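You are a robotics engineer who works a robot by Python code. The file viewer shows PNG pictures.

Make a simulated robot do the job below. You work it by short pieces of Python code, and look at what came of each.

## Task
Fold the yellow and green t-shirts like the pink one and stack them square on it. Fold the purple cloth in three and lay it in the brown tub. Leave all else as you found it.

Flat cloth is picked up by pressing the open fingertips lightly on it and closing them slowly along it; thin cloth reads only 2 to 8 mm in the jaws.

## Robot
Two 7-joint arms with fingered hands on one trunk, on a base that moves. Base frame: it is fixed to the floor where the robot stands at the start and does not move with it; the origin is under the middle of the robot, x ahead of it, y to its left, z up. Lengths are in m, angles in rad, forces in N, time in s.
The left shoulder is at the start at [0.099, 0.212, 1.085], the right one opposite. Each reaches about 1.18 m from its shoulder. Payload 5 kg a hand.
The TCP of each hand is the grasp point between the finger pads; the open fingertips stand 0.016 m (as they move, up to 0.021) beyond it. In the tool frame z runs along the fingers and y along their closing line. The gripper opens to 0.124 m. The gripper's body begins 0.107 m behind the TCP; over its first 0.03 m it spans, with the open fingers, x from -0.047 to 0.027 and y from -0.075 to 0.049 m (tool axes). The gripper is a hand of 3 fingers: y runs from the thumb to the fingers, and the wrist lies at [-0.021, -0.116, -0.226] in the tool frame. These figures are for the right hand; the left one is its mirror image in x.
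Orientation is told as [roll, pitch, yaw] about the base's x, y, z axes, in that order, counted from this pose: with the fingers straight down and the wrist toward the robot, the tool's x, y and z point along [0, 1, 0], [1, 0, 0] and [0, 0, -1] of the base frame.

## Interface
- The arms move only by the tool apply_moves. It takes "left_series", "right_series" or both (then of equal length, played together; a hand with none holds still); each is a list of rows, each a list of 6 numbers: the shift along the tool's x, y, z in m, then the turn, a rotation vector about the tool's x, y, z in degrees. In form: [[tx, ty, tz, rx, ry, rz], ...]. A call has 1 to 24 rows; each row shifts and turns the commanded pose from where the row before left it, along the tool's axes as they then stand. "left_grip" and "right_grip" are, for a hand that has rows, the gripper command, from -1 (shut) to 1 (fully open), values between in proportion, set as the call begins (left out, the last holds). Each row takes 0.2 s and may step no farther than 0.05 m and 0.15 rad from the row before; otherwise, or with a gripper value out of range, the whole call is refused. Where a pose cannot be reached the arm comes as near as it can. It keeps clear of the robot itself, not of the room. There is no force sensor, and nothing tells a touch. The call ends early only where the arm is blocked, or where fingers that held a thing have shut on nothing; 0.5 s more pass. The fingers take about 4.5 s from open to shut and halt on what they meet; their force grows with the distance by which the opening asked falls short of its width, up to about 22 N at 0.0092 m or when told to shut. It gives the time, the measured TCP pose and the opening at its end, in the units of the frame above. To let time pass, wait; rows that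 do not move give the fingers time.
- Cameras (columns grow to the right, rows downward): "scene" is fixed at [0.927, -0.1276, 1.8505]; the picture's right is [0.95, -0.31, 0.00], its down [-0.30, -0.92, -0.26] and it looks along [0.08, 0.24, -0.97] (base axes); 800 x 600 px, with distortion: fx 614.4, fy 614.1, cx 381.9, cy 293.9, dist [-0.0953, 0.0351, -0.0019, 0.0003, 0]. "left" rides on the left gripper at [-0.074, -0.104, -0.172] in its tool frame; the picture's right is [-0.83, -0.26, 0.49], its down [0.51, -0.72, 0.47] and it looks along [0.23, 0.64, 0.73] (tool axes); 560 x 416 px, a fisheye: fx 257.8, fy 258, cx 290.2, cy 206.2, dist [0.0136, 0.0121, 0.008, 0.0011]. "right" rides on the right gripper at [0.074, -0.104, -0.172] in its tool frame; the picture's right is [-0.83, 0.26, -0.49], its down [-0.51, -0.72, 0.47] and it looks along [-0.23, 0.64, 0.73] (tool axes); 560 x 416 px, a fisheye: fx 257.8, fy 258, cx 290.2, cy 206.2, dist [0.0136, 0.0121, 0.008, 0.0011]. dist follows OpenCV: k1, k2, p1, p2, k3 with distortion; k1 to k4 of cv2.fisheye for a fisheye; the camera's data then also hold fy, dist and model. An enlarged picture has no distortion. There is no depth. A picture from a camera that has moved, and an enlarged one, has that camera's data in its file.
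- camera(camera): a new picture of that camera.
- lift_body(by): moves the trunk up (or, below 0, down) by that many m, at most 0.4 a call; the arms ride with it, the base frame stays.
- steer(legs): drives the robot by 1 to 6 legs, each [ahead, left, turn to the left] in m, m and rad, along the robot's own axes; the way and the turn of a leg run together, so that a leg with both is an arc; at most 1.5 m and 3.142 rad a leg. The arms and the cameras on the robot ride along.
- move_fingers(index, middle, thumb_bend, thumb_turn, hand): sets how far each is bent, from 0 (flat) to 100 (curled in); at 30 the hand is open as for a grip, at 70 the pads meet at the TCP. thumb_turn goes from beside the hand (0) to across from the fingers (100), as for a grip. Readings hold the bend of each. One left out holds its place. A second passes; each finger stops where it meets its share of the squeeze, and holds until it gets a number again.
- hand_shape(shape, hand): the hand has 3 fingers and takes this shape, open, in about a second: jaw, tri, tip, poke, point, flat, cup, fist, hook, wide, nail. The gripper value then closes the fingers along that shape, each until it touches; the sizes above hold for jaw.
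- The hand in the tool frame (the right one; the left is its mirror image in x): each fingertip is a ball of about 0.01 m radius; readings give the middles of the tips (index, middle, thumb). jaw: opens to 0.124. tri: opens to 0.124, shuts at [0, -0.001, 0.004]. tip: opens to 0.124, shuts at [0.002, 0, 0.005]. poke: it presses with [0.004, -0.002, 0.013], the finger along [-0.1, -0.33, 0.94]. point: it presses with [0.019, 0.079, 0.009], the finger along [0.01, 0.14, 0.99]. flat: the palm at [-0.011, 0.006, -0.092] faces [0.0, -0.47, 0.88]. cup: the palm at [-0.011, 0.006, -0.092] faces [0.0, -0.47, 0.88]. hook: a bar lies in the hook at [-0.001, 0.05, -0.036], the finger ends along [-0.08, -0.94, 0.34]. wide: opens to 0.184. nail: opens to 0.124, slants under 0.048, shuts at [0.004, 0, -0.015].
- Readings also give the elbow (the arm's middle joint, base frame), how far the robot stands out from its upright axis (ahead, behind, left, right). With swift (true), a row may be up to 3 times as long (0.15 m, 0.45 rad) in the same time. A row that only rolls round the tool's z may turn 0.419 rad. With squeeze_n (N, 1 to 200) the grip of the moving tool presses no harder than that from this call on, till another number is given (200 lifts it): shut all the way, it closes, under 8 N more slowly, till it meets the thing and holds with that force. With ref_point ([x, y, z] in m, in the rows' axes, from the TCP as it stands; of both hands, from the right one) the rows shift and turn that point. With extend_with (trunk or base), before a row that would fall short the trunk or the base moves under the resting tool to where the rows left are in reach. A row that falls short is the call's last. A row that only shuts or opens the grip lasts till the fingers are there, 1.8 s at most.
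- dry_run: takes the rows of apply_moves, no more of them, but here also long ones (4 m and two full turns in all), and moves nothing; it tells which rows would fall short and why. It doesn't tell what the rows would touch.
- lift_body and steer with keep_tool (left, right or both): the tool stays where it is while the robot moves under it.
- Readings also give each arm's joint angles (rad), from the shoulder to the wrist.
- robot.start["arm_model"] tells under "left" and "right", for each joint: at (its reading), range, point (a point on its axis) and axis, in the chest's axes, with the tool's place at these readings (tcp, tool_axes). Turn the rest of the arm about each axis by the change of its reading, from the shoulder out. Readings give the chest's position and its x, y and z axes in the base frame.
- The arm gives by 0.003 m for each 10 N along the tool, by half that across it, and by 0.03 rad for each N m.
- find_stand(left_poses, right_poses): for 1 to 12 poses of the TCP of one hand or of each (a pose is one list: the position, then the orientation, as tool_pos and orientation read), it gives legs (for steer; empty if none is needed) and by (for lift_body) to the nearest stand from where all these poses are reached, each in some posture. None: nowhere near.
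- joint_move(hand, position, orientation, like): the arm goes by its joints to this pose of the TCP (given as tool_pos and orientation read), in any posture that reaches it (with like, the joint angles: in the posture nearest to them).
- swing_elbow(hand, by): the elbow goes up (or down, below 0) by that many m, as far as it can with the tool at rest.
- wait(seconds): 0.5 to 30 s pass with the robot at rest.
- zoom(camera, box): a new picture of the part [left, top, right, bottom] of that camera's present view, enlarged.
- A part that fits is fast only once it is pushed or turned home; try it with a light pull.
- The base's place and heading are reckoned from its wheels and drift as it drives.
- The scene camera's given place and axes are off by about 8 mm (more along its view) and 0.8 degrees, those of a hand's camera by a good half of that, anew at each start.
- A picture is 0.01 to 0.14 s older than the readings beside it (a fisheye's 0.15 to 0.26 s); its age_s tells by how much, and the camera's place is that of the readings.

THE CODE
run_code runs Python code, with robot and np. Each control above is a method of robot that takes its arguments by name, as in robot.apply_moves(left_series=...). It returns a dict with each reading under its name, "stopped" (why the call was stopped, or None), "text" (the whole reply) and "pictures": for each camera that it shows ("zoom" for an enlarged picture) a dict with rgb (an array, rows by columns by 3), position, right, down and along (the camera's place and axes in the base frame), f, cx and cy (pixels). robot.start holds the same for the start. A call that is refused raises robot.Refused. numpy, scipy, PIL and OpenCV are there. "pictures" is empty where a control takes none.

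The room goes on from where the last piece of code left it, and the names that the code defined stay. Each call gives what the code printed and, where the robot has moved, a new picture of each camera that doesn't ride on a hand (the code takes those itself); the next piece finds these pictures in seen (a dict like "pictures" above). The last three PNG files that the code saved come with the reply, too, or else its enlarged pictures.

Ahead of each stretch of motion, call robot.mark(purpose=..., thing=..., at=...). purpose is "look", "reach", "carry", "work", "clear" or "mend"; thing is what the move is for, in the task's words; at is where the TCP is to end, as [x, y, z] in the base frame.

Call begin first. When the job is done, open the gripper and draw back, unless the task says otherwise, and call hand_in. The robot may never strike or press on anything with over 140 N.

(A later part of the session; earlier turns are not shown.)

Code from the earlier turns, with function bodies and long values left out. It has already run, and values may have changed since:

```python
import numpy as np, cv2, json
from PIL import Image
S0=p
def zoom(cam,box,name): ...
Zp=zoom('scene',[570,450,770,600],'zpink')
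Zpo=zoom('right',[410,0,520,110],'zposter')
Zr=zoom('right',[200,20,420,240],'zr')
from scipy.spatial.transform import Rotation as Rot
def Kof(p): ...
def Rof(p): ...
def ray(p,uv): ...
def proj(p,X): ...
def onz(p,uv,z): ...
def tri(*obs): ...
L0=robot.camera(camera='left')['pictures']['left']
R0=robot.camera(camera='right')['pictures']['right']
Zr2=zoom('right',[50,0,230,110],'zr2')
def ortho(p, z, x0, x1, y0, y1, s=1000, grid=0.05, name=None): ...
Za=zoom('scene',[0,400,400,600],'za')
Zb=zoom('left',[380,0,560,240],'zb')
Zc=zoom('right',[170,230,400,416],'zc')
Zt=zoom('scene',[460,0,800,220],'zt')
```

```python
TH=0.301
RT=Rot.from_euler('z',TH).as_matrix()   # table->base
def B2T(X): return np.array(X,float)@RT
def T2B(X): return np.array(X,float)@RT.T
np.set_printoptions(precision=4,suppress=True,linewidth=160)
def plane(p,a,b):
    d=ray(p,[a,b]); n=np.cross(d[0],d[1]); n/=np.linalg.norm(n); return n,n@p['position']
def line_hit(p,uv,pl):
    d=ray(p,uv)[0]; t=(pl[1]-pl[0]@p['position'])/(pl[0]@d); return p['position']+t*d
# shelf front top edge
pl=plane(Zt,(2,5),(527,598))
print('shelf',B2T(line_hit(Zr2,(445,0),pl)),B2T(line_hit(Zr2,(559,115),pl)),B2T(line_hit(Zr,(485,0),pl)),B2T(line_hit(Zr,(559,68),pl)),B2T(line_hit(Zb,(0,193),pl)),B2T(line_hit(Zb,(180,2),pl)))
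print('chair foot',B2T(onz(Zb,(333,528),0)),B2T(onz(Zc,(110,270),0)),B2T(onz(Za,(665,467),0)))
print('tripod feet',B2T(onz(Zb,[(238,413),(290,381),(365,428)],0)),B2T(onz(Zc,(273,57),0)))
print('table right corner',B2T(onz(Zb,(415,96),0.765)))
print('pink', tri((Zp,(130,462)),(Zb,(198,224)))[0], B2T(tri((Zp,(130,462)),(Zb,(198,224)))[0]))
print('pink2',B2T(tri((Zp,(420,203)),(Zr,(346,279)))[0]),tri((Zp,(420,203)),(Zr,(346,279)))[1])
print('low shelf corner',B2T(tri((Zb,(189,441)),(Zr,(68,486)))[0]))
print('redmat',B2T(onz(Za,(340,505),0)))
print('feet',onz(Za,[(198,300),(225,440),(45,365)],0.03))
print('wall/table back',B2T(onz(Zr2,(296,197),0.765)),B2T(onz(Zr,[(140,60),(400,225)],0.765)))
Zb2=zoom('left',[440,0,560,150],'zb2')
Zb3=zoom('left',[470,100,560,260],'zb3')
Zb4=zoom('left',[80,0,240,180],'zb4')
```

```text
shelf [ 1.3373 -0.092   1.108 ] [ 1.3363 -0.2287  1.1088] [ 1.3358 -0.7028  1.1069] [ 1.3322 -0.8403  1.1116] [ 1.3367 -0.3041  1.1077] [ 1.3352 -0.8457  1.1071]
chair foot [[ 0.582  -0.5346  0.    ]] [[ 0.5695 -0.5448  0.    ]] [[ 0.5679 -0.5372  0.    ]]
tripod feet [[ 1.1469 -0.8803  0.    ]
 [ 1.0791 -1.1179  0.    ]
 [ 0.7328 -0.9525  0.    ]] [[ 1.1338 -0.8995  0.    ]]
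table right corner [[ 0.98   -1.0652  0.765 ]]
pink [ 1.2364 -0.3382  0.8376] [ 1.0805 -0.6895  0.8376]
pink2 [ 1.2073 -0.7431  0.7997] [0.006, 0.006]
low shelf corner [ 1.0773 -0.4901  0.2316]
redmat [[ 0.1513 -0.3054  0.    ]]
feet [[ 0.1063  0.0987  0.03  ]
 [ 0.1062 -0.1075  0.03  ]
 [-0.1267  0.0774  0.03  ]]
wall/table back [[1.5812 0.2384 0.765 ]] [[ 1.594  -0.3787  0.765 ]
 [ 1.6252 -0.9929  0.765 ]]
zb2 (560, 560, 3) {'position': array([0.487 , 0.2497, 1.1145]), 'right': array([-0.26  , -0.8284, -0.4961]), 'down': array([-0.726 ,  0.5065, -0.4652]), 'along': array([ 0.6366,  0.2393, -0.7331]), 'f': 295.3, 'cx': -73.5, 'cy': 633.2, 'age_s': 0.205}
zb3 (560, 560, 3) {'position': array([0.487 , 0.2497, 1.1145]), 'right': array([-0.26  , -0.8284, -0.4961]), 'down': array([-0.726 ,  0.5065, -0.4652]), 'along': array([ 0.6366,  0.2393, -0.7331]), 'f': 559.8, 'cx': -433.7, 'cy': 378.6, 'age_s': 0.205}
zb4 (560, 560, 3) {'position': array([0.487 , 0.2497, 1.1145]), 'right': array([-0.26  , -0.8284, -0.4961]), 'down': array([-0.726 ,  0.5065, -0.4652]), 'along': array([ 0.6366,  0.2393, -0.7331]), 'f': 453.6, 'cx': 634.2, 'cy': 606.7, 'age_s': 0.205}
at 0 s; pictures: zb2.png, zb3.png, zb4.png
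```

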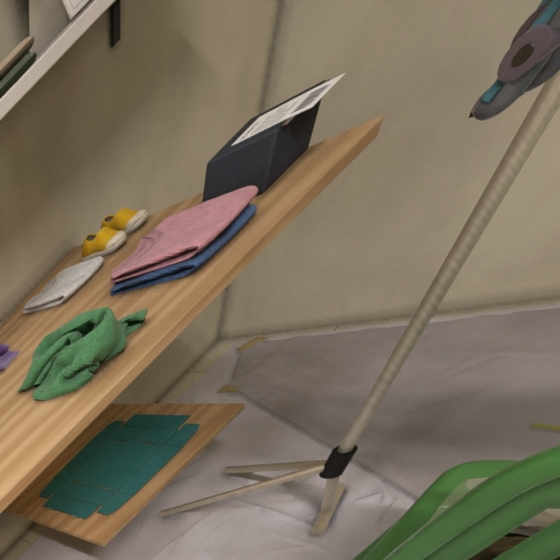

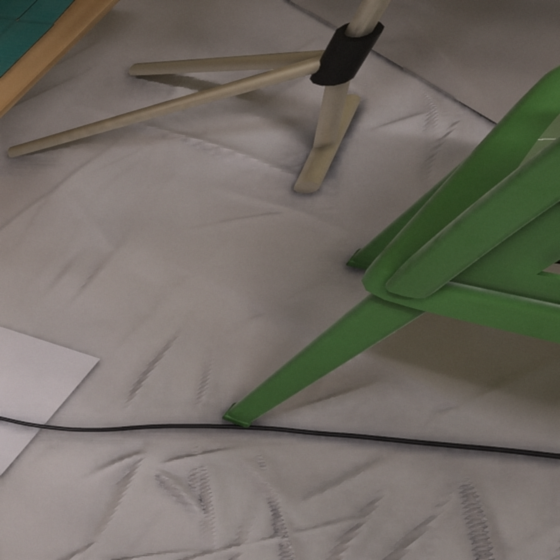

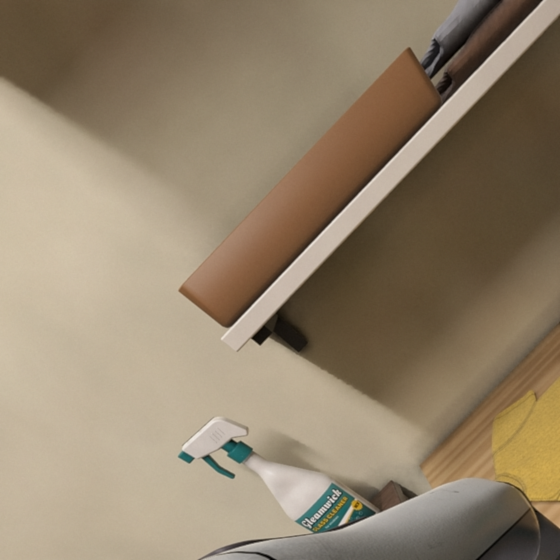

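```python
def ortho(p,z,x0,x1,y0,y1,s=1000,grid=0.05,name=None,marks=(),gain=1.0):
    # table frame; picture: up=+u, left=+v
    H=int(round((x1-x0)*s));W=int(round((y1-y0)*s))
    xs=x1-(np.arange(H)+.5)/s; ys=y1-(np.arange(W)+.5)/s
    X,Y=np.meshgrid(xs,ys,indexing='ij')
    uv=proj(p,T2B(np.c_[X.ravel(),Y.ravel(),np.full(X.size,z)])).reshape(H,W,2).astype(np.float32)
    im=cv2.remap(p['rgb'],uv[...,0],uv[...,1],cv2.INTER_CUBIC).copy()
    if gain!=1: im=np.clip(im.astype(float)*gain,0,255).astype(np.uint8)
    if grid:
        ov=im.copy()
        for x in np.arange(np.ceil(x0/grid)*grid,x1,grid):
            r=int((x1-x)*s); cv2.line(ov,(0,r),(W,r),(255,255,255),1)
        for y in np.arange(np.ceil(y0/grid)*grid,y1,grid):
            c=int((y1-y)*s); cv2.line(ov,(c,0),(c,H),(255,255,255),1)
        im=cv2.addWeighted(ov,.22,im,.78,0)
        for x in np.arange(np.ceil(x0/grid)*grid,x1,grid):
            cv2.putText(im,'%.2f'%x,(0,int((x1-x)*s)-2),0,.45,(0,255,255),1)
        for y in np.arange(np.ceil(y0/grid)*grid,y1,grid):
            cv2.putText(im,'%.2f'%y,(int((y1-y)*s)+2,12),0,.45,(0,255,255),1)
    for m in marks:
        cv2.drawMarker(im,(int((y1-m[1])*s),int((x1-m[0])*s)),(255,0,0),cv2.MARKER_CROSS,10,1)
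    if name: Image.fromarray(im).save(name+'.png')
    return im
ortho(S0,0.768,0.9,1.6,-1.0,0.3,s=1100,grid=0.05,name='o1')
# tripod pole: plane from left cam; hub height
pl=plane(Zb2,(345,450),(555,95))
print('pole plane',B2T(pl[0]),pl[1])
print('pole in right cam',B2T(line_hit(Zc,(512,120),pl)),B2T(line_hit(Zc,(558,300),pl)))
print('feet',B2T(onz(Zb3,[(10,152),(132,70),(305,188),(355,100),(237,415),(355,263)],0)))
# tub
print('tub rim near right corner',B2T(tri((Zt,(275,203)),(Zb4,(411,47)))[0]),tri((Zt,(275,203)),(Zb4,(411,47)))[1])
print('tub bottom corner',B2T(onz(Zt,(252,251),1.108)))
def onu(p,uv,u):
    n=RT[:,0]; return B2T(line_hit(p,uv,(n,u)))
print('tub left',onu(Zb4,(179,291),1.345),onu(Zb4,(226,326),1.35),onu(Zb4,(411,47),1.345),'shelf end',onu(Zb4,(222,339),1.336),onu(Zb4,(237,351),1.336))
print('upper shelf?',[onu(Zpo,(500,516),u) for u in (1.3,1.35)],[onu(Zpo,(378,460),u) for u in (1.59,)],onu(Zpo,(240,100),1.59),onu(Zpo,(212,0),1.59),onu(Zpo,(420,0),1.33))
print('chair top',[B2T(onz(Zc,[(200,290),(215,550)],z)) for z in (0.6,0.7,0.8)])
print('chair in left', [B2T(onz(Zb,[(559,365),(559,400)],z)) for z in (0.45,0.6)])
```

```text
pole plane [-0.9758 -0.2186 -0.0009] -0.5476624336486525
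pole in right cam [ 0.8139 -1.1306  0.5777] [0.5317 0.1259 1.4452]
feet [[ 1.1419 -0.8673  0.    ]
 [ 1.0853 -1.122   0.    ]
 [ 0.7314 -0.9398  0.    ]
 [ 0.7744 -1.1258  0.    ]
 [ 0.5817 -0.5382  0.    ]
 [ 0.6186 -0.8324  0.    ]]
tub rim near right corner [ 1.3491 -0.1435  1.1589] [0.0024, 0.0024]
tub bottom corner [[ 1.3536 -0.1403  1.108 ]]
tub left [1.345  0.2342 1.1604] [1.35   0.2329 1.1152] [ 1.345  -0.1444  1.1575] shelf end [1.336  0.2461 1.1102] [1.336  0.2465 1.094 ]
upper shelf? [array([ 1.3   , -1.836 ,  1.4989]), array([ 1.35  , -1.933 ,  1.5233])] [array([ 1.59  , -1.8016,  1.4803])] [ 1.59   -0.8112  1.4782] [ 1.59  -0.688  1.485] [ 1.33   -0.7923  1.5038]
chair top [array([[ 0.5322, -0.5267,  0.6   ],
       [ 0.35  , -0.5618,  0.6   ]]), array([[ 0.5315, -0.491 ,  0.7   ],
       [ 0.3841, -0.5194,  0.7   ]]), array([[ 0.5308, -0.4554,  0.8   ],
       [ 0.4183, -0.4771,  0.8   ]])]
chair in left [array([[ 0.5196, -0.7507,  0.45  ],
       [ 0.4869, -0.671 ,  0.45  ]]), array([[ 0.524 , -0.56  ,  0.6   ],
       [ 0.4987, -0.4983,  0.6   ]])]
at 0 s; pictures: o1.png
```

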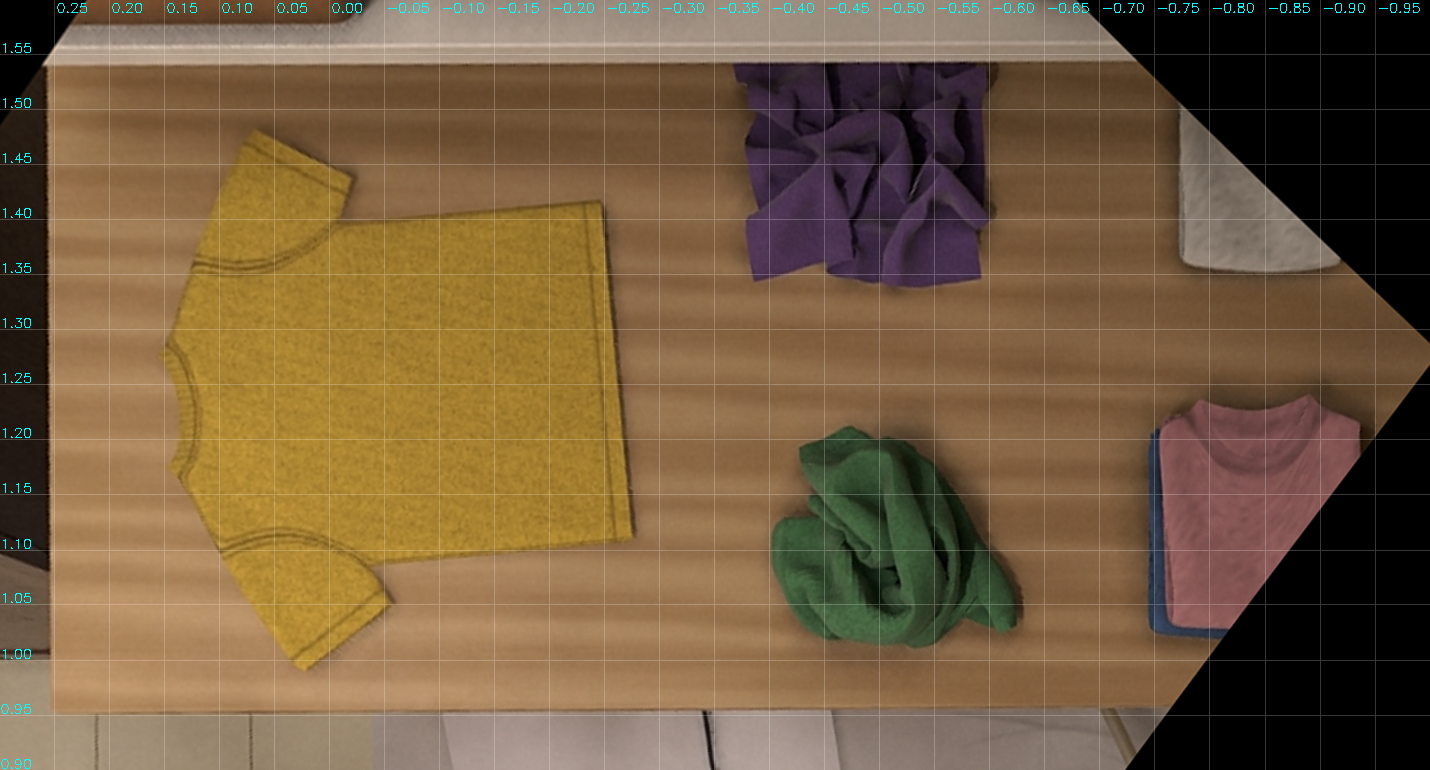

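```python
from scipy.optimize import least_squares
from scipy.spatial.transform import Slerp
from scipy.interpolate import PchipInterpolator, CubicSpline
RD=np.array([[0,1,0],[1,0,0],[0,0,-1.]]).T
def R_from_rpy(o): return Rot.from_euler('xyz',o).as_matrix()@RD
def rpy_from_R(R): return Rot.from_matrix(R@RD.T).as_euler('xyz')
def ori(yaw=0,tilt=0,roll=0):
    # table frame, degrees. tilt>0: fingers point ahead (along the hand's heading); roll>0: fingers point to the hand's left
    return Rot.from_euler('z',yaw,degrees=True).as_matrix()@Rot.from_euler('y',-tilt,degrees=True).as_matrix()@Rot.from_euler('x',roll,degrees=True).as_matrix()@RD
AM=robot.start['arm_model']
def fk(h,q):
    m=AM[h]; R=np.eye(3); t=np.zeros(3); P=[]
    for i in range(7):
        p=np.array(m['point'][i]); a=np.array(m['axis'][i]); a=a/np.linalg.norm(a)
        P.append(R@p+t)
        Ri=Rot.from_rotvec(a*(q[i]-m['at'][i])).as_matrix()
        t=t+R@(p-Ri@p); R=R@Ri
    return R@np.array(m['tcp'])+t, R@np.array(m['tool_axes']).T, np.array(P)
ST=dict(robot.start)
def chestT(st=None):
    st=st or ST
    return B2T(st['chest position']), RT.T@np.array(st['chest axes']).T
def links(h,st=None):
    st=st or ST; c,Rc=chestT(st); p,R,P=fk(h,st[h+'_joint angles']); return c+P@Rc.T, c+Rc@p
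print(links('left'),B2T(ST['left_tool_pos']),B2T(ST['left_elbow']))
CH0=np.array(robot.start['chest axes']).T
def ik(h,pos,R,stand,q0=None,ch=(0.083,0,1.097),Rc0=None):
    Rz=Rot.from_euler('z',stand[2],degrees=True).as_matrix(); c=np.array([stand[0],stand[1],0])+Rz@np.array(ch); Rc=Rz@(CH0 if Rc0 is None else Rc0)
    q0=np.array(ST[h+'_joint angles'] if q0 is None else q0); rg=np.array(AM[h]['range'])
    def f(q):
        p,Rt,P=fk(h,q); return np.r_[(c+Rc@p-pos)*10,Rot.from_matrix((Rc@Rt)@R.T).as_rotvec()*2,(q-q0)*0.02]
    s=least_squares(f,np.clip(q0,rg[:,0]+.03,rg[:,1]-.03),bounds=(rg[:,0]+.02,rg[:,1]-.02))
    p,Rt,P=fk(h,s.x); return s.x,np.linalg.norm(s.fun[:6]),c+P@Rc.T
for su in (0.40,0.46):
  for h,p,o in [('left',(1.01,0.02,.785),ori(0)),('right',(1.13,-0.25,.785),ori(0)),('left',(1.29,0.04,.80),ori(0,-15)),('left',(1.46,0.06,.785),ori(0)),('right',(1.39,-0.23,.785),ori(0)),('left',(1.18,0.03,.81),ori(0,50)),('left',(1.3,0.12,.79),ori(-100)),('right',(1.16,0.11,.79),ori(-30)),('left',(1.32,-0.25,.79),ori(-110)),('right',(1.19,-0.26,.79),ori(-30))]:
    q,e,P=ik(h,np.array(p),o,(su,-0.1,0)); print(su,h,p,round(e,3),q.round(2),'elbow',P[3].round(2),'wrist',P[5].round(2))
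print('dresser corner',[B2T(onz(S0,(277,78),z)) for z in (0.8,0.85,0.9)],B2T(tri((S0,(277,78)),(L0,(165,143)))[0]))
print(onu(Zr2,(246,150),1.585))
```

```text
(array([[0.1326, 0.0928, 1.0852],
       [0.1574, 0.1728, 1.0852],
       [0.2303, 0.2831, 1.0291],
       [0.4306, 0.5278, 0.9135],
       [0.4938, 0.4257, 0.9962],
       [0.5548, 0.1875, 1.1685],
       [0.5864, 0.1782, 1.1244]]), array([0.6591, 0.1348, 0.9424])) [0.6589 0.1346 0.9419] [0.4308 0.5281 0.913 ]
0.4 left (1.01, 0.02, 0.785) 0.0 [ 1.24  0.66 -0.69  2.38  0.49 -1.86  0.97] elbow [0.74 0.39 0.78] wrist [0.89 0.04 1.01]
0.4 right (1.13, -0.25, 0.785) 0.0 [ 1.54  0.8  -0.94  2.1  -2.47  1.56 -2.13] elbow [ 0.79 -0.63  0.88] wrist [ 1.01 -0.27  1.01]
0.4 left (1.29, 0.04, 0.8) 0.0 [ 1.65  0.41 -0.71  1.44  0.69 -1.71  0.57] elbow [0.89 0.28 0.87] wrist [1.24 0.06 1.05]
0.4 left (1.46, 0.06, 0.785) 0.001 [ 1.77  0.28 -0.71  0.96  0.54 -1.25  0.39] elbow [0.93 0.22 0.91] wrist [1.34 0.08 1.01]
0.4 right (1.39, -0.23, 0.785) 0.0 [ 1.79  0.45 -1.    1.28 -2.44  1.29 -2.47] elbow [ 0.91 -0.49  0.92] wrist [ 1.27 -0.25  1.01]
0.4 left (1.18, 0.03, 0.81) 0.001 [ 0.96  0.59 -0.63  2.18 -0.46 -1.    1.02] elbow [0.66 0.36 0.71] wrist [0.93 0.05 0.87]
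0.4 left (1.3, 0.12, 0.79) 0.001 [ 1.72  0.37 -0.47  0.94  1.29 -1.85 -1.4 ] elbow [0.91 0.27 0.9 ] wrist [1.34 0.23 1.02]
0.4 right (1.16, 0.11, 0.79) 0.0 [ 1.83 -0.01 -1.28  1.51 -2.64  1.99 -1.43] elbow [ 0.95 -0.27  0.92] wrist [1.05 0.15 1.02]
0.4 left (1.32, -0.25, 0.79) 0.006 [ 1.98 -0.22 -0.47  0.32  1.06 -1.63 -1.52] elbow [ 0.96 -0.01  1.02] wrist [ 1.38 -0.15  1.02]
0.4 right (1.19, -0.26, 0.79) 0.0 [ 1.63  0.64 -0.99  1.91 -2.62  1.85 -1.76] elbow [ 0.85 -0.57  0.88] wrist [ 1.08 -0.22  1.02]
0.46 left (1.01, 0.02, 0.785) 0.088 [ 1.21  0.68 -0.7   2.49  0.5  -1.94  1.03] elbow [0.79 0.39 0.78] wrist [0.91 0.04 1.01]
0.46 right (1.13, -0.25, 0.785) 0.0 [ 1.5   0.85 -0.94  2.25 -2.48  1.61 -2.05] elbow [ 0.83 -0.65  0.88] wrist [ 1.01 -0.27  1.01]
0.46 left (1.29, 0.04, 0.8) 0.0 [ 1.57  0.48 -0.69  1.64  0.71 -1.78  0.66] elbow [0.93 0.31 0.85] wrist [1.24 0.06 1.05]
0.46 left (1.46, 0.06, 0.785) 0.0 [ 1.67  0.37 -0.71  1.25  0.54 -1.36  0.49] elbow [0.96 0.26 0.88] wrist [1.34 0.08 1.01]
0.46 right (1.39, -0.23, 0.785) 0.0 [ 1.73  0.54 -0.99  1.5  -2.46  1.37 -2.37] elbow [ 0.95 -0.53  0.91] wrist [ 1.27 -0.25  1.01]
0.46 left (1.18, 0.03, 0.81) 0.001 [ 0.88  0.65 -0.65  2.31 -0.51 -1.07  1.05] elbow [0.68 0.38 0.71] wrist [0.93 0.05 0.87]
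0.46 left (1.3, 0.12, 0.79) 0.001 [ 1.58  0.45 -0.45  1.23  1.37 -1.87 -1.25] elbow [0.93 0.31 0.86] wrist [1.34 0.23 1.02]
0.46 right (1.16, 0.11, 0.79) 0.001 [ 1.96  0.03 -1.46  1.65 -2.41  1.99 -1.19] elbow [ 1.02 -0.29  0.97] wrist [1.05 0.15 1.02]
0.46 left (1.32, -0.25, 0.79) 0.001 [ 1.76 -0.07 -0.63  0.88  1.2  -1.7  -1.23] elbow [1.   0.06 0.91] wrist [ 1.38 -0.15  1.02]
0.46 right (1.19, -0.26, 0.79) 0.0 [ 1.58  0.69 -0.97  2.07 -2.62  1.92 -1.69] elbow [ 0.89 -0.59  0.87] wrist [ 1.08 -0.22  1.02]
dresser corner [array([[1.0944, 0.3113, 0.8   ]]), array([[1.0827, 0.2776, 0.85  ]]), array([[1.0709, 0.2439, 0.9   ]])] [1.0583 0.2065 0.953 ]
[1.585  0.3051 0.7838]
at 0 s; pictures: none, as the robot has not moved
```

```python
CMD={}
def upd(r,sync=False):
    global ST
    ST={**ST,**{k:v for k,v in r.items() if k not in('pictures','text')}}
    if sync:
        for h in('left','right'): CMD[h]=meas(h)
    if r.get('stopped'): print('STOPPED:',r['stopped'])
    return r
def meas(h): return B2T(ST[h+'_tool_pos']), RT.T@R_from_rpy(ST[h+'_orientation'])
def base():
    x,y,a=ST['robot x, y, heading']; p=B2T([x,y,0]); return p[0],p[1],a-TH
def leg_to(u,v,hd):
    u0,v0,a0=base(); th=np.radians(hd)-a0; d=Rot.from_euler('z',-a0).as_matrix()[:2,:2]@np.array([u-u0,v-v0])
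    if abs(th)<1e-4: return [float(d[0]),float(d[1]),0.]
    s,c=np.sin(th)/th,(1-np.cos(th))/th; w=np.linalg.solve([[s,-c],[c,s]],d); return [float(w[0]),float(w[1]),float(th)]
def mark(purpose,thing,at): robot.mark(purpose=purpose,thing=thing,at=[float(x) for x in T2B(at)])
def status():
    b=base(); print('t',ST['t'],'base',np.round([b[0],b[1],np.degrees(b[2])],3),'chest',chestT()[0])
    for h in('left','right'):
        p,R=meas(h); print(h,'tcp',p,'err',(p-CMD[h][0]).round(4),'rot err',Rot.from_matrix(R@CMD[h][1].T).as_rotvec().round(3),'w',ST[h+'_gripper_width'],'elbow',B2T(ST[h+'_elbow']).round(2),'q',np.round(ST[h+'_joint angles'],2),'bend',ST[h+'_bend'])
mark('reach','yellow t-shirt',(1.03,0.22,1.02))
r=upd(robot.lift_body(by=0.08),True)
r=upd(robot.steer(legs=[leg_to(0.44,-0.10,0)]),True); print(r['text']); status()
def cam(c,save=None,scale=1):
    p=robot.camera(camera=c)['pictures'][c]
    if save:
        im=Image.fromarray(p['rgb'])
        if scale!=1: im=im.resize((int(im.width*scale),int(im.height*scale)),Image.LANCZOS)
        im.save(save+'.png')
    return p
L1=cam('left','left',2);R1=cam('right','right',2)
```

```text
t: 4.4
left_tool_pos: [0.9228, 0.5219, 1.023]
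left_orientation: [0.009, 0.005, 0.309]
left_gripper_width: 0.1236
left_shape: jaw
left_bend: [30.0, 30.0, 30.0, 97.0]
left_fingertips: [[-0.0087, 0.0703, 0.0041], [0.0161, 0.0709, 0.005], [-0.0002, -0.0715, 0.0026]]
left_joint angles: [1.211, 1.108, -0.243, 2.356, 1.075, -1.747, 0.801]
left_elbow: [0.504, 0.718, 1.0059]
right_tool_pos: [1.2061, 0.0171, 1.0332]
right_orientation: [-0.002, 0.002, 0.302]
right_gripper_width: 0.1236
right_shape: jaw
right_bend: [30.0, 30.0, 30.0, 97.0]
right_fingertips: [[0.009, 0.0707, 0.0037], [-0.0158, 0.0722, 0.0049], [0.0001, -0.0715, 0.0022]]
right_joint angles: [1.735, 0.972, -0.852, 2.105, -2.126, 1.644, -2.236]
right_elbow: [0.983, -0.4188, 1.0699]
trunk travel left (down, up): [-0.355, 0.209]
robot x, y, heading: [0.4547, 0.0348, 0.305]
stands out: [0.8, 0.28, 0.73, 0.68]
chest position: [0.523, 0.0566, 1.1726]
chest axes: [[0.8073, 0.2531, -0.5331], [-0.2991, 0.9542, 0.0001], [0.5087, 0.1594, 0.8461]]
t 4.4 base [ 0.445 -0.102  0.229] chest [ 0.5163 -0.101   1.1726]
left tcp [1.036  0.2248 1.023 ] err [0. 0. 0.] rot err [0. 0. 0.] w 0.1236 elbow [0.69 0.54 1.01] q [ 1.21  1.11 -0.24  2.36  1.08 -1.75  0.8 ] bend [30.0, 30.0, 30.0, 97.0]
right tcp [ 1.1569 -0.3412  1.0332] err [0. 0. 0.] rot err [0. 0. 0.] w 0.1236 elbow [ 0.81 -0.69  1.07] q [ 1.74  0.97 -0.85  2.1  -2.13  1.64 -2.24] bend [30.0, 30.0, 30.0, 97.0]
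at 4 s; pictures: scene, left.png, right.png
```

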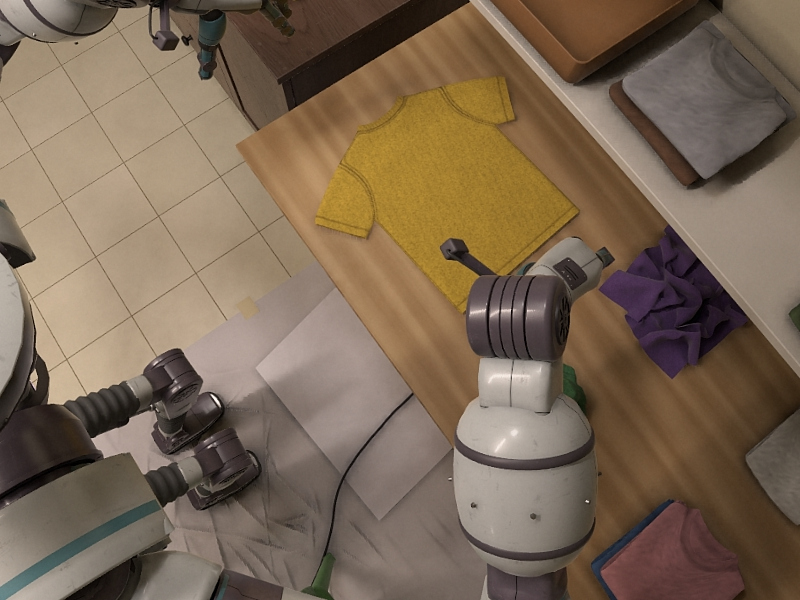

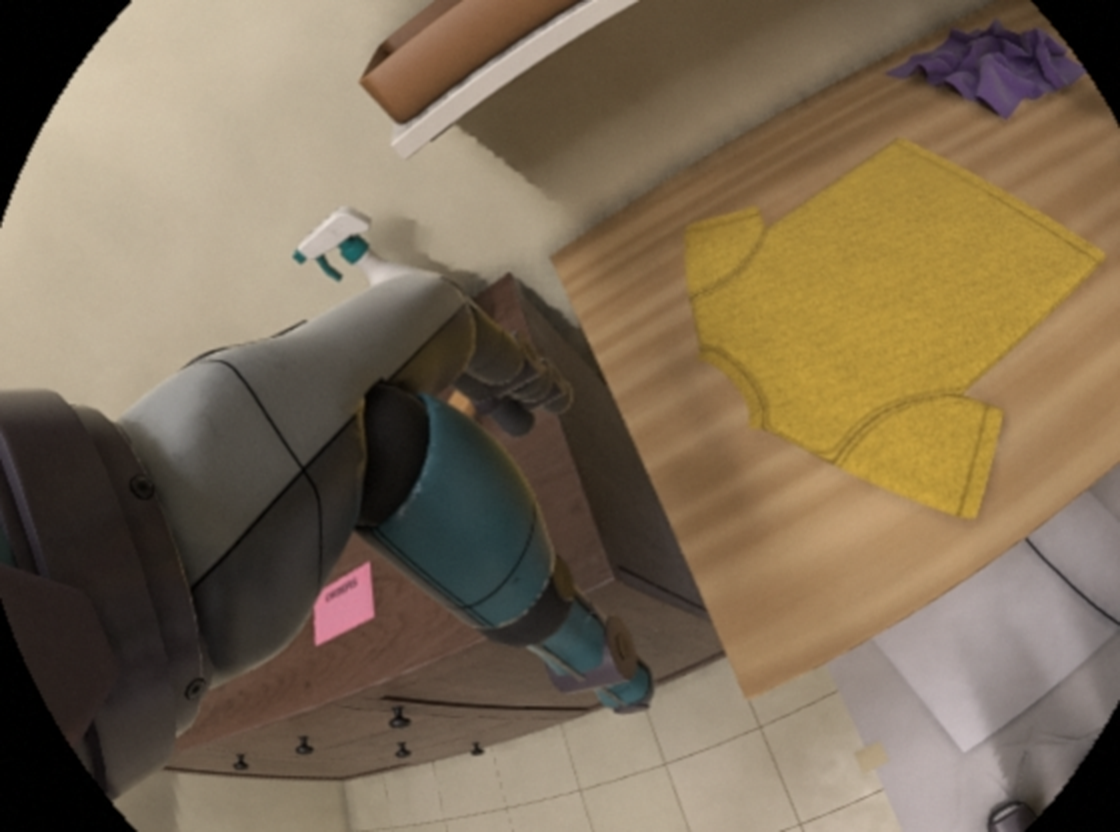

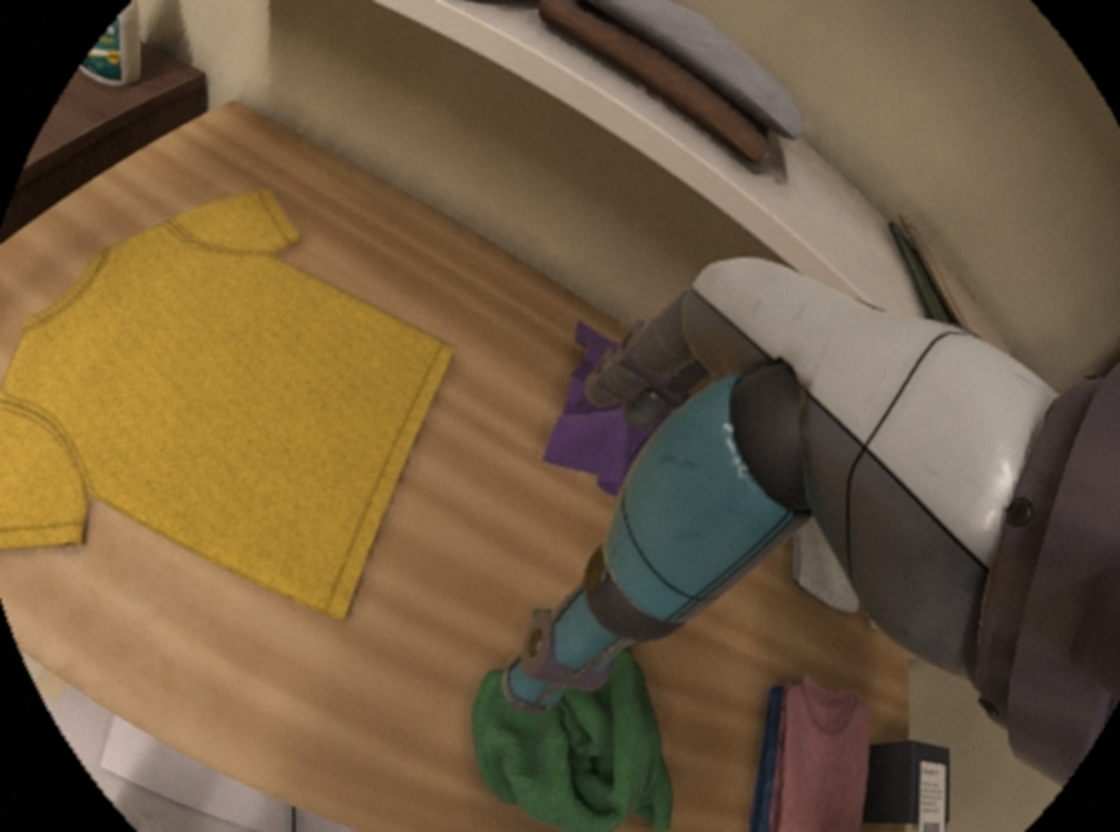

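```python
a=ortho(L1,0.768,0.92,1.55,-0.35,0.28,s=1000,grid=0.05)
b=ortho(R1,0.768,0.92,1.55,-0.35,0.28,s=1000,grid=0.05)
Image.fromarray(np.hstack([a,b])).save('o1.png')
Zk=zoom('right',[365,325,490,416],'zk')
ortho(Zk,0.80,0.9,1.45,-1.25,-0.65,s=1500,grid=0.05,name='o2',gain=1.3)
```

```text
zk (560, 560, 3) {'position': array([1.0854, 0.0569, 1.2044]), 'right': array([ 0.4968, -0.7136,  0.494 ]), 'down': array([-0.5387, -0.6998, -0.4691]), 'along': array([ 0.6805, -0.033 , -0.7321]), 'f': 588.6, 'cx': -188.9, 'cy': -262.7, 'age_s': 0.177}
at 4 s; pictures: o1.png, zk.png, o2.png
```

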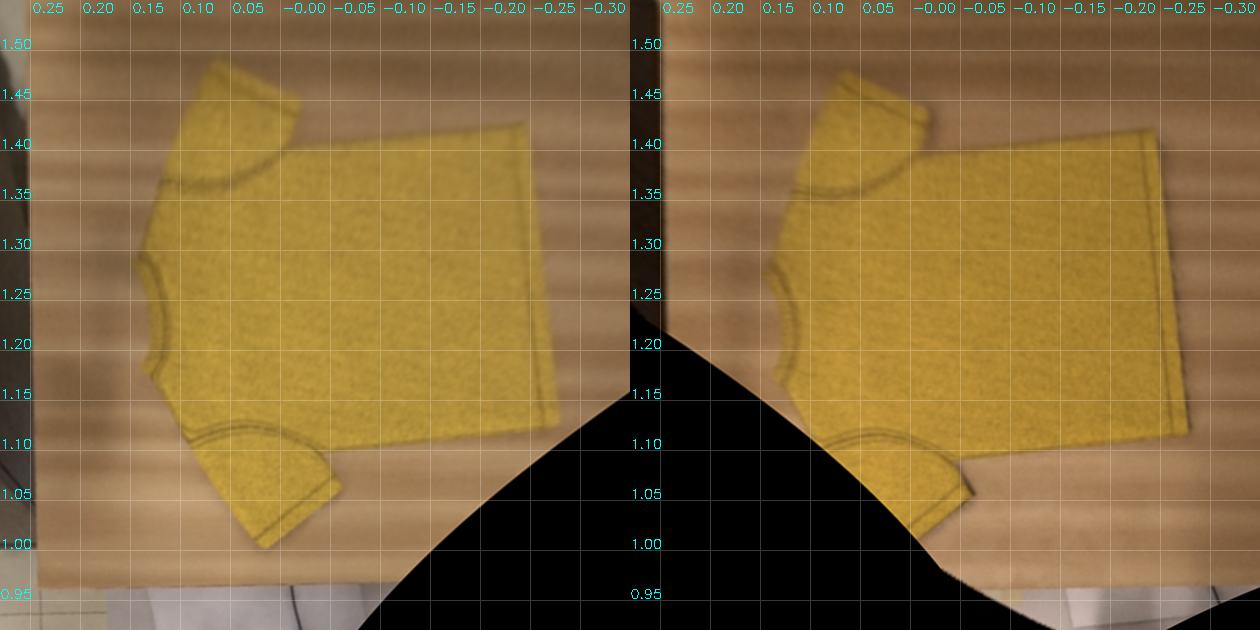

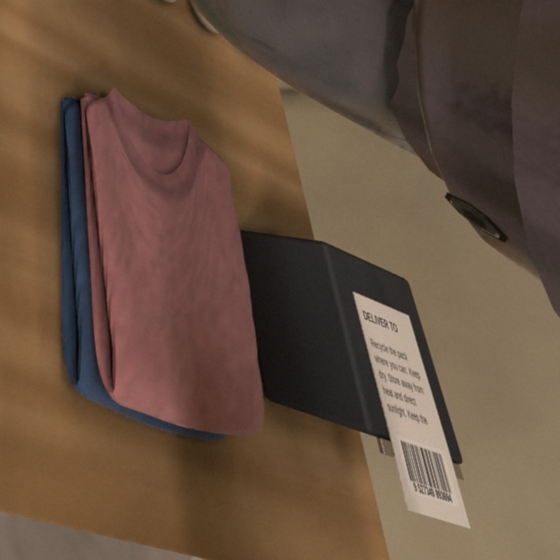

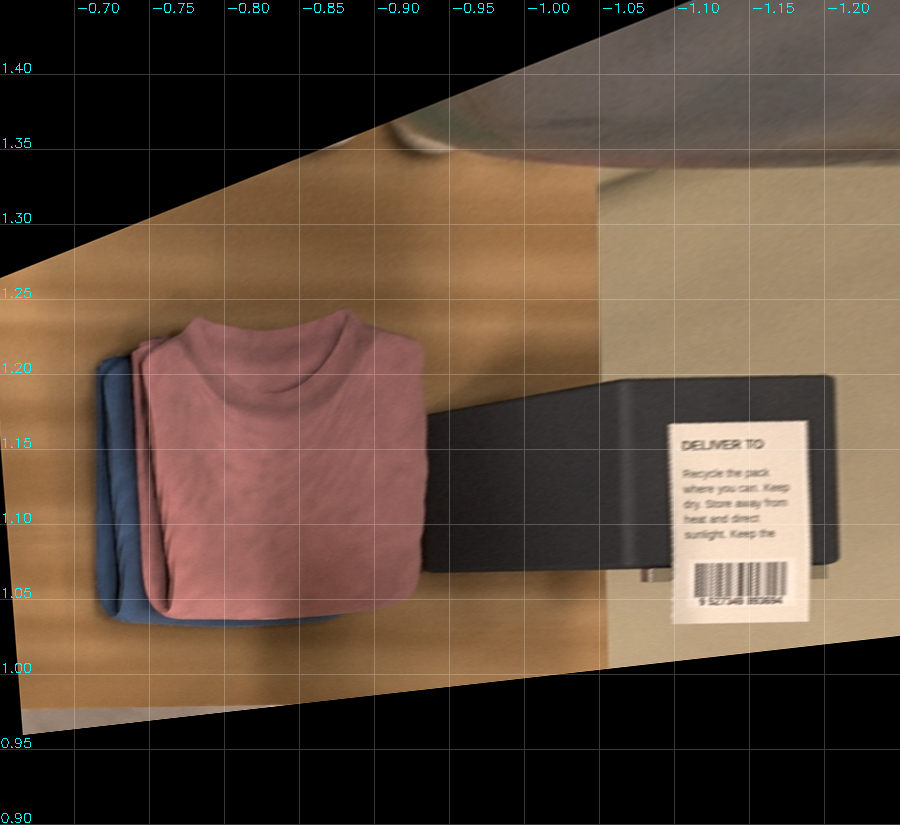

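```python
def G(w): return float(np.clip(2*w/0.124-1,-1,1))
def poses(h,keys,n,ease=True,start=None):
    p0,R0_=start or CMD[h]
    P=[np.array(p0)];Rs=[R0_]
    for k in keys:
        P.append(np.array(k[0],float) if k[0] is not None else P[-1]); Rs.append(k[1] if k[1] is not None else Rs[-1])
    P=np.array(P); m=len(P)
    d=np.array([max(np.linalg.norm(P[i+1]-P[i]),0.25*np.linalg.norm(Rot.from_matrix(Rs[i+1]@Rs[i].T).as_rotvec()),1e-4) for i in range(m-1)])
    return P,Rs,d
def sample(P,Rs,tk,n,ease):
    s=np.arange(1,n+1)/n
    if ease: s=0.5*s+0.5*(3*s**2-2*s**3)
    s=np.clip(s,0,1)
    pos=PchipInterpolator(tk,P)(s) if len(P)>2 else P[0]+s[:,None]*(P[1]-P[0])
    RR=Slerp(tk,Rot.from_matrix(np.array(Rs)))(s).as_matrix()
    return pos,RR
def torows(p,R,pos,RR):
    rows=[]
    for q,Q in zip(pos,RR):
        rows.append([float(x) for x in np.r_[R.T@(q-p),np.degrees(Rot.from_matrix(R.T@Q).as_rotvec())]]); p,R=q,Q
    return rows
def plan(left=None,right=None,n=None,speed=0.2,ease=True,rs=0.14):
    K={h:k for h,k in(('left',left),('right',right)) if k is not None}
    D={h:poses(h,k,n) for h,k in K.items()}
    same=len(set(len(v[2]) for v in D.values()))==1
    tk={}
    for h,v in D.items():
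        d=np.max([w[2] for w in D.values()],axis=0) if same else v[2]
        tk[h]=np.r_[0,np.cumsum(d)]/d.sum(); tk[h][-1]=1
    N=n or 1
    while True:
        out={h:sample(D[h][0],D[h][1],tk[h],N,ease) for h in D}
        rows={h:torows(*CMD[h],*out[h]) for h in D}
        A=np.array(sum(rows.values(),[]))
        if np.linalg.norm(A[:,:3],axis=1).max()<=min(0.0495,speed*0.2*1.25) and np.radians(np.linalg.norm(A[:,3:],axis=1)).max()<=rs: break
        N+=1
    return rows,out,N
def go(left=None,right=None,lg=None,rg=None,n=None,speed=0.2,ease=True,dry=False,hold=0,**kw):
    rows,out,N=plan(left,right,n,speed,ease)
    if hold:
        for h in rows:
            rows[h]=rows[h]+[[0.]*6]*hold; out[h]=(np.r_[out[h][0],[out[h][0][-1]]*hold],np.r_[out[h][1],[out[h][1][-1]]*hold])
        N+=hold
    if dry:
        st=max(1,int(np.ceil(N/24))); idx=sorted(set(list(range(st-1,N,st))+[N-1]))[-24:]
        r=robot.dry_run(**{h+'_series':torows(*CMD[h],out[h][0][idx],out[h][1][idx]) for h in rows}); print('N',N,r['text']); return r
    k=int(np.ceil(N/24)); cuts=np.linspace(0,N,k+1).round().astype(int)
    for a,b in zip(cuts[:-1],cuts[1:]):
        args={h+'_series':rows[h][a:b] for h in rows}
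        if a==0:
            if lg is not None: args['left_grip']=lg
            if rg is not None: args['right_grip']=rg
        r=upd(robot.apply_moves(**args,**kw))
        for h in rows: CMD[h]=(out[h][0][b-1],out[h][1][b-1])
        if r.get('stopped'):
            print(r['text'])
            for h in rows: CMD[h]=meas(h)
            break
    return r
ZT=0.765
mark('reach','yellow t-shirt',(1.024,0.018,0.815))
kl=[((1.024,0.018,0.815),ori(-10))]; kr=[((1.137,-0.252,0.815),ori(50))]
r=go(kl,kr,dry=True)
```

```text
N 8 every row is in reach
left fingertips at the last pose, as now bent (base frame): [[1.046, 0.321, 0.81], [1.043, 0.346, 0.809], [0.903, 0.312, 0.812]]
right fingertips at the last pose, as now bent (base frame): [[1.181, 0.166, 0.81], [1.205, 0.157, 0.809], [1.134, 0.03, 0.812]]
at 4 s; pictures: scene
```

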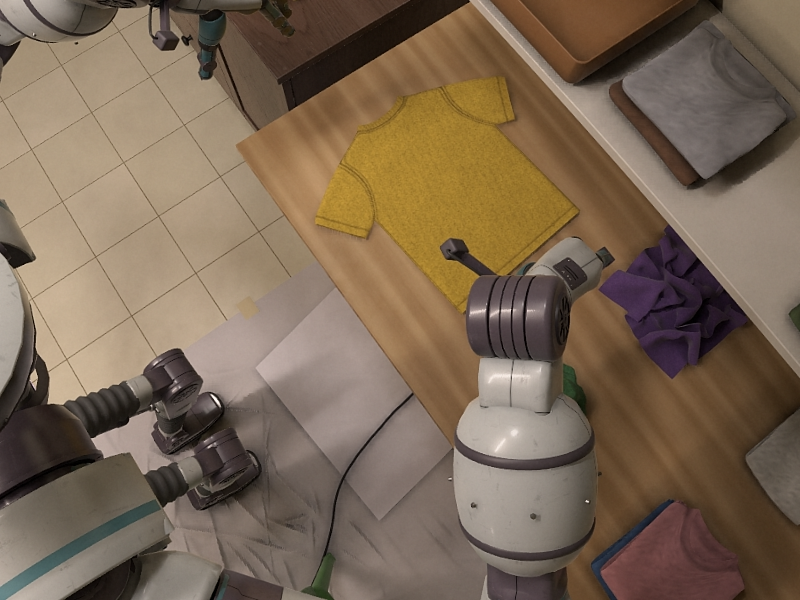

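```python
r=go(kl,kr,lg=G(0.036),rg=G(0.036),n=13); status()
print(ST['left_fingertips'],ST['right_fingertips'])
def tips(h):
    p,R=meas(h); return p+np.array(ST[h+'_fingertips'])@R.T
def handpic(h,name=None,scale=2,pts=()):
    p=cam(h); im=cv2.resize(p['rgb'],None,fx=scale,fy=scale,interpolation=cv2.INTER_CUBIC)
    for q in proj(p,T2B(tips(h))): cv2.circle(im,tuple(int(x) for x in (q+.5)*scale),3,(255,0,0),-1)
    if len(pts):
        for q in proj(p,T2B(np.array(pts))): cv2.circle(im,tuple(int(x) for x in (q+.5)*scale),3,(0,0,255),-1)
    Image.fromarray(im).save((name or h)+'.png'); return p
L2=handpic('left');R2=handpic('right')
a=ortho(L2,0.768,0.92,1.25,-0.15,0.18,s=2000,grid=0.05,marks=tips('left'))
b=ortho(R2,0.768,1.0,1.33,-0.38,-0.05,s=2000,grid=0.05,marks=tips('right'))
Image.fromarray(np.hstack([a,b])).save('o1.png')
```

```text
t 7.8 base [ 0.445 -0.102  0.229] chest [ 0.5179 -0.1006  1.1727]
left tcp [1.0251 0.0173 0.8143] err [ 0.0011 -0.0007 -0.0007] rot err [-0.002  0.004 -0.   ] w 0.0376 elbow [0.74 0.42 0.86] q [ 1.08  0.75 -0.72  2.4   0.51 -1.65  0.86] bend [58.0, 58.0, 58.0, 100.0]
right tcp [ 1.1381 -0.2523  0.8138] err [ 0.0011 -0.0003 -0.0012] rot err [-0.002  0.004 -0.001] w 0.0354 elbow [ 0.8  -0.7   1.07] q [ 1.78  1.01 -1.4   2.   -1.88  0.89 -3.01] bend [59.0, 58.0, 59.0, 100.0]
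[[-0.0082, 0.0277, 0.0046], [0.0148, 0.0283, 0.0048], [-0.0001, -0.0282, 0.0032]] [[0.0089, 0.027, 0.0044], [-0.015, 0.0278, 0.0053], [-0.0001, -0.029, 0.0039]]
at 8 s; pictures: scene, left.png, right.png, o1.png
```

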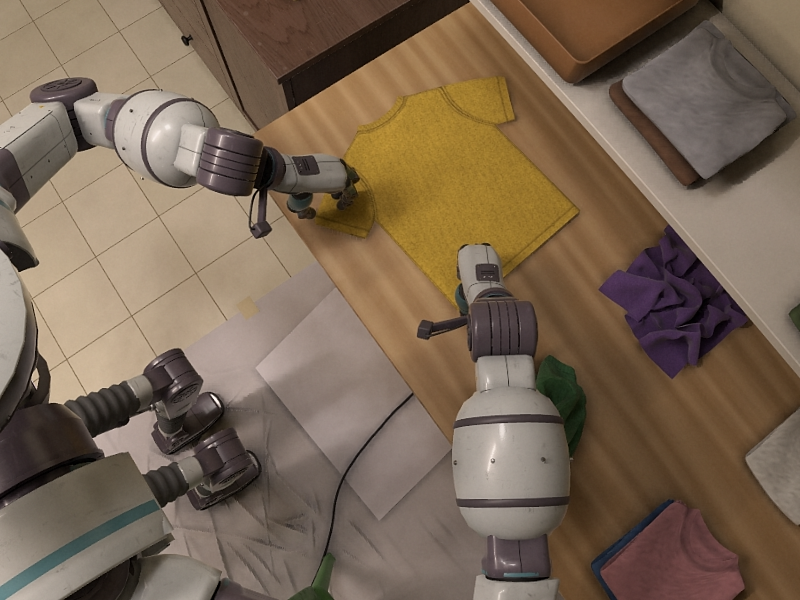

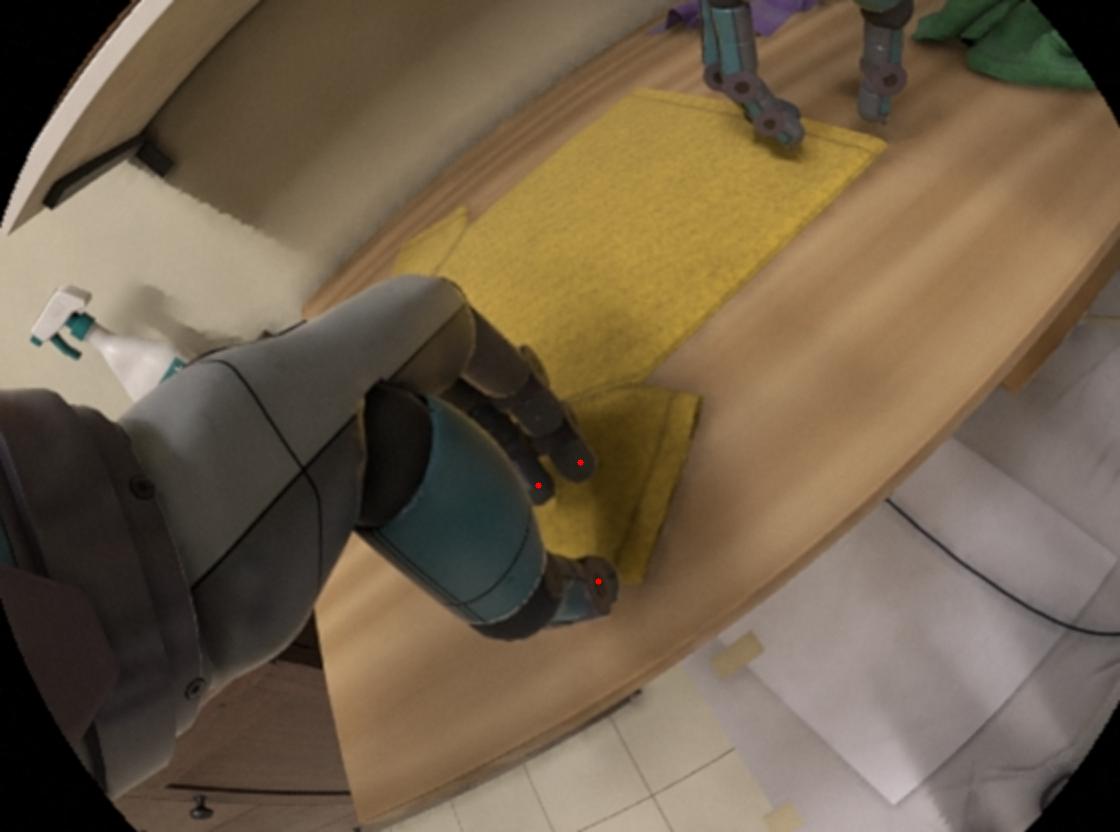

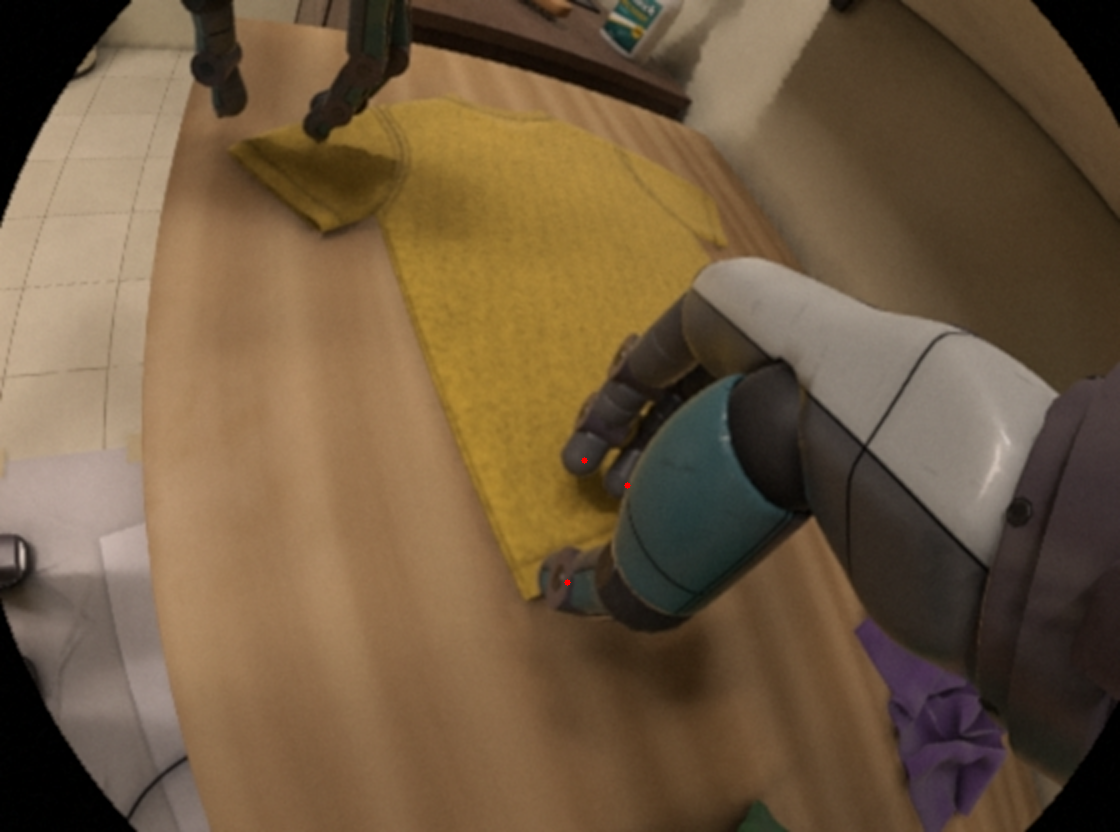

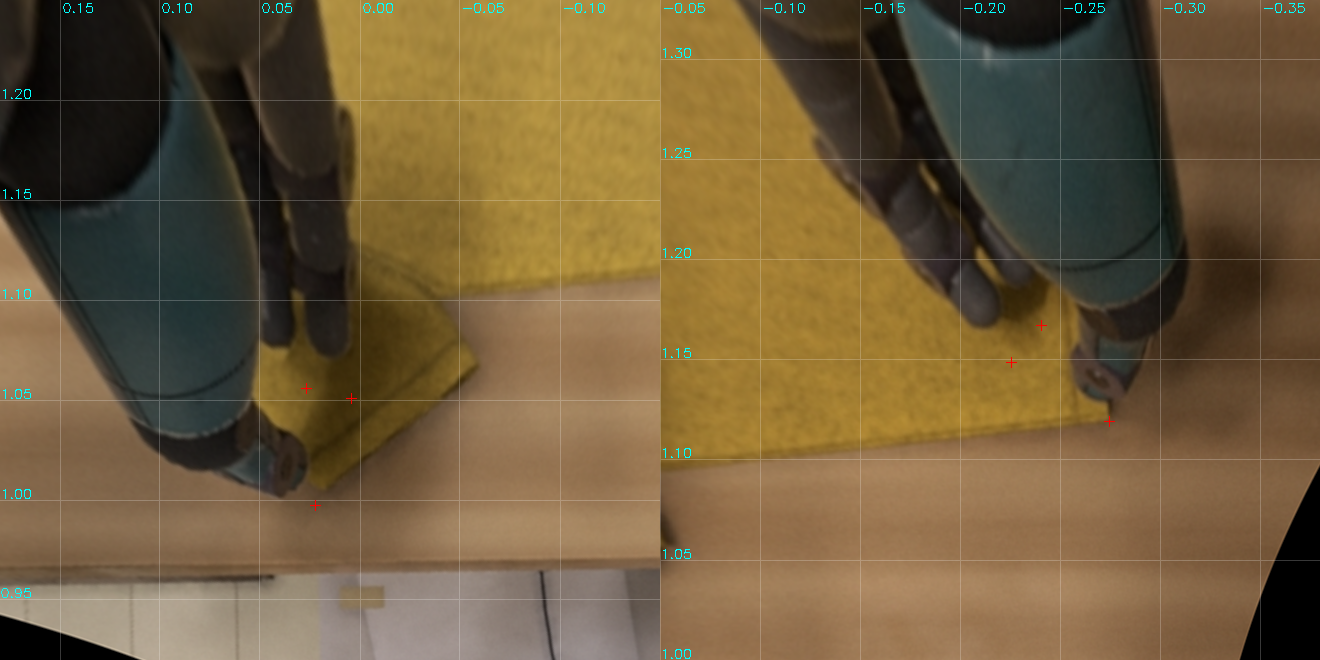

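```python
def h2(uv): return (np.array(uv)+.5)/2-.5
for k,obs in {'tip':[(L2,(638,583)),(R2,(231,150)),(L1,(976,517))],'low':[(L2,(702,397)),(R2,(323,232)),(L1,(1003,410)),(R1,(82,542))],'hem':[(L2,(886,143)),(R2,(528,598)),(L1,(1104,257)),(R1,(345,617))],'hemfar':[(L2,(640,90)),(L1,(903,141)),(R1,(453,350))]}.items():
    X,e=tri(*[(p,h2(uv)) for p,uv in obs]); print(k,B2T(X),e)
Zx=zoom('left',[335,0,475,110],'zx')
Zy=zoom('right',[80,0,230,125],'zy')
```

```text
tip [0.9999 0.016  0.7755] [0.0024, 0.002, 0.0005]
low [ 1.0581 -0.0611  0.7749] [0.0039, 0.0016, 0.0023, 0.0054]
hem [ 1.1223 -0.2752  0.7692] [0.0037, 0.0013, 0.0017, 0.005]
hemfar [ 1.4161 -0.2441  0.768 ] [0.0015, 0.0008, 0.001]
zx (560, 560, 3) {'position': array([0.881 , 0.2361, 0.9876]), 'right': array([-0.157 , -0.8586, -0.488 ]), 'down': array([-0.7809,  0.4105, -0.4709]), 'along': array([ 0.6046,  0.3071, -0.735 ]), 'f': 598.6, 'cx': -110.0, 'cy': 771.1, 'age_s': 0.217}
zy (560, 560, 3) {'position': array([1.0542, 0.0297, 0.9855]), 'right': array([ 0.868 , -0.0794,  0.4903]), 'down': array([ 0.186 , -0.8634, -0.469 ]), 'along': array([ 0.4605,  0.4983, -0.7346]), 'f': 500.2, 'cx': 682.5, 'cy': 697.2, 'age_s': 0.191}
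at 8 s; pictures: zx.png, zy.png
```

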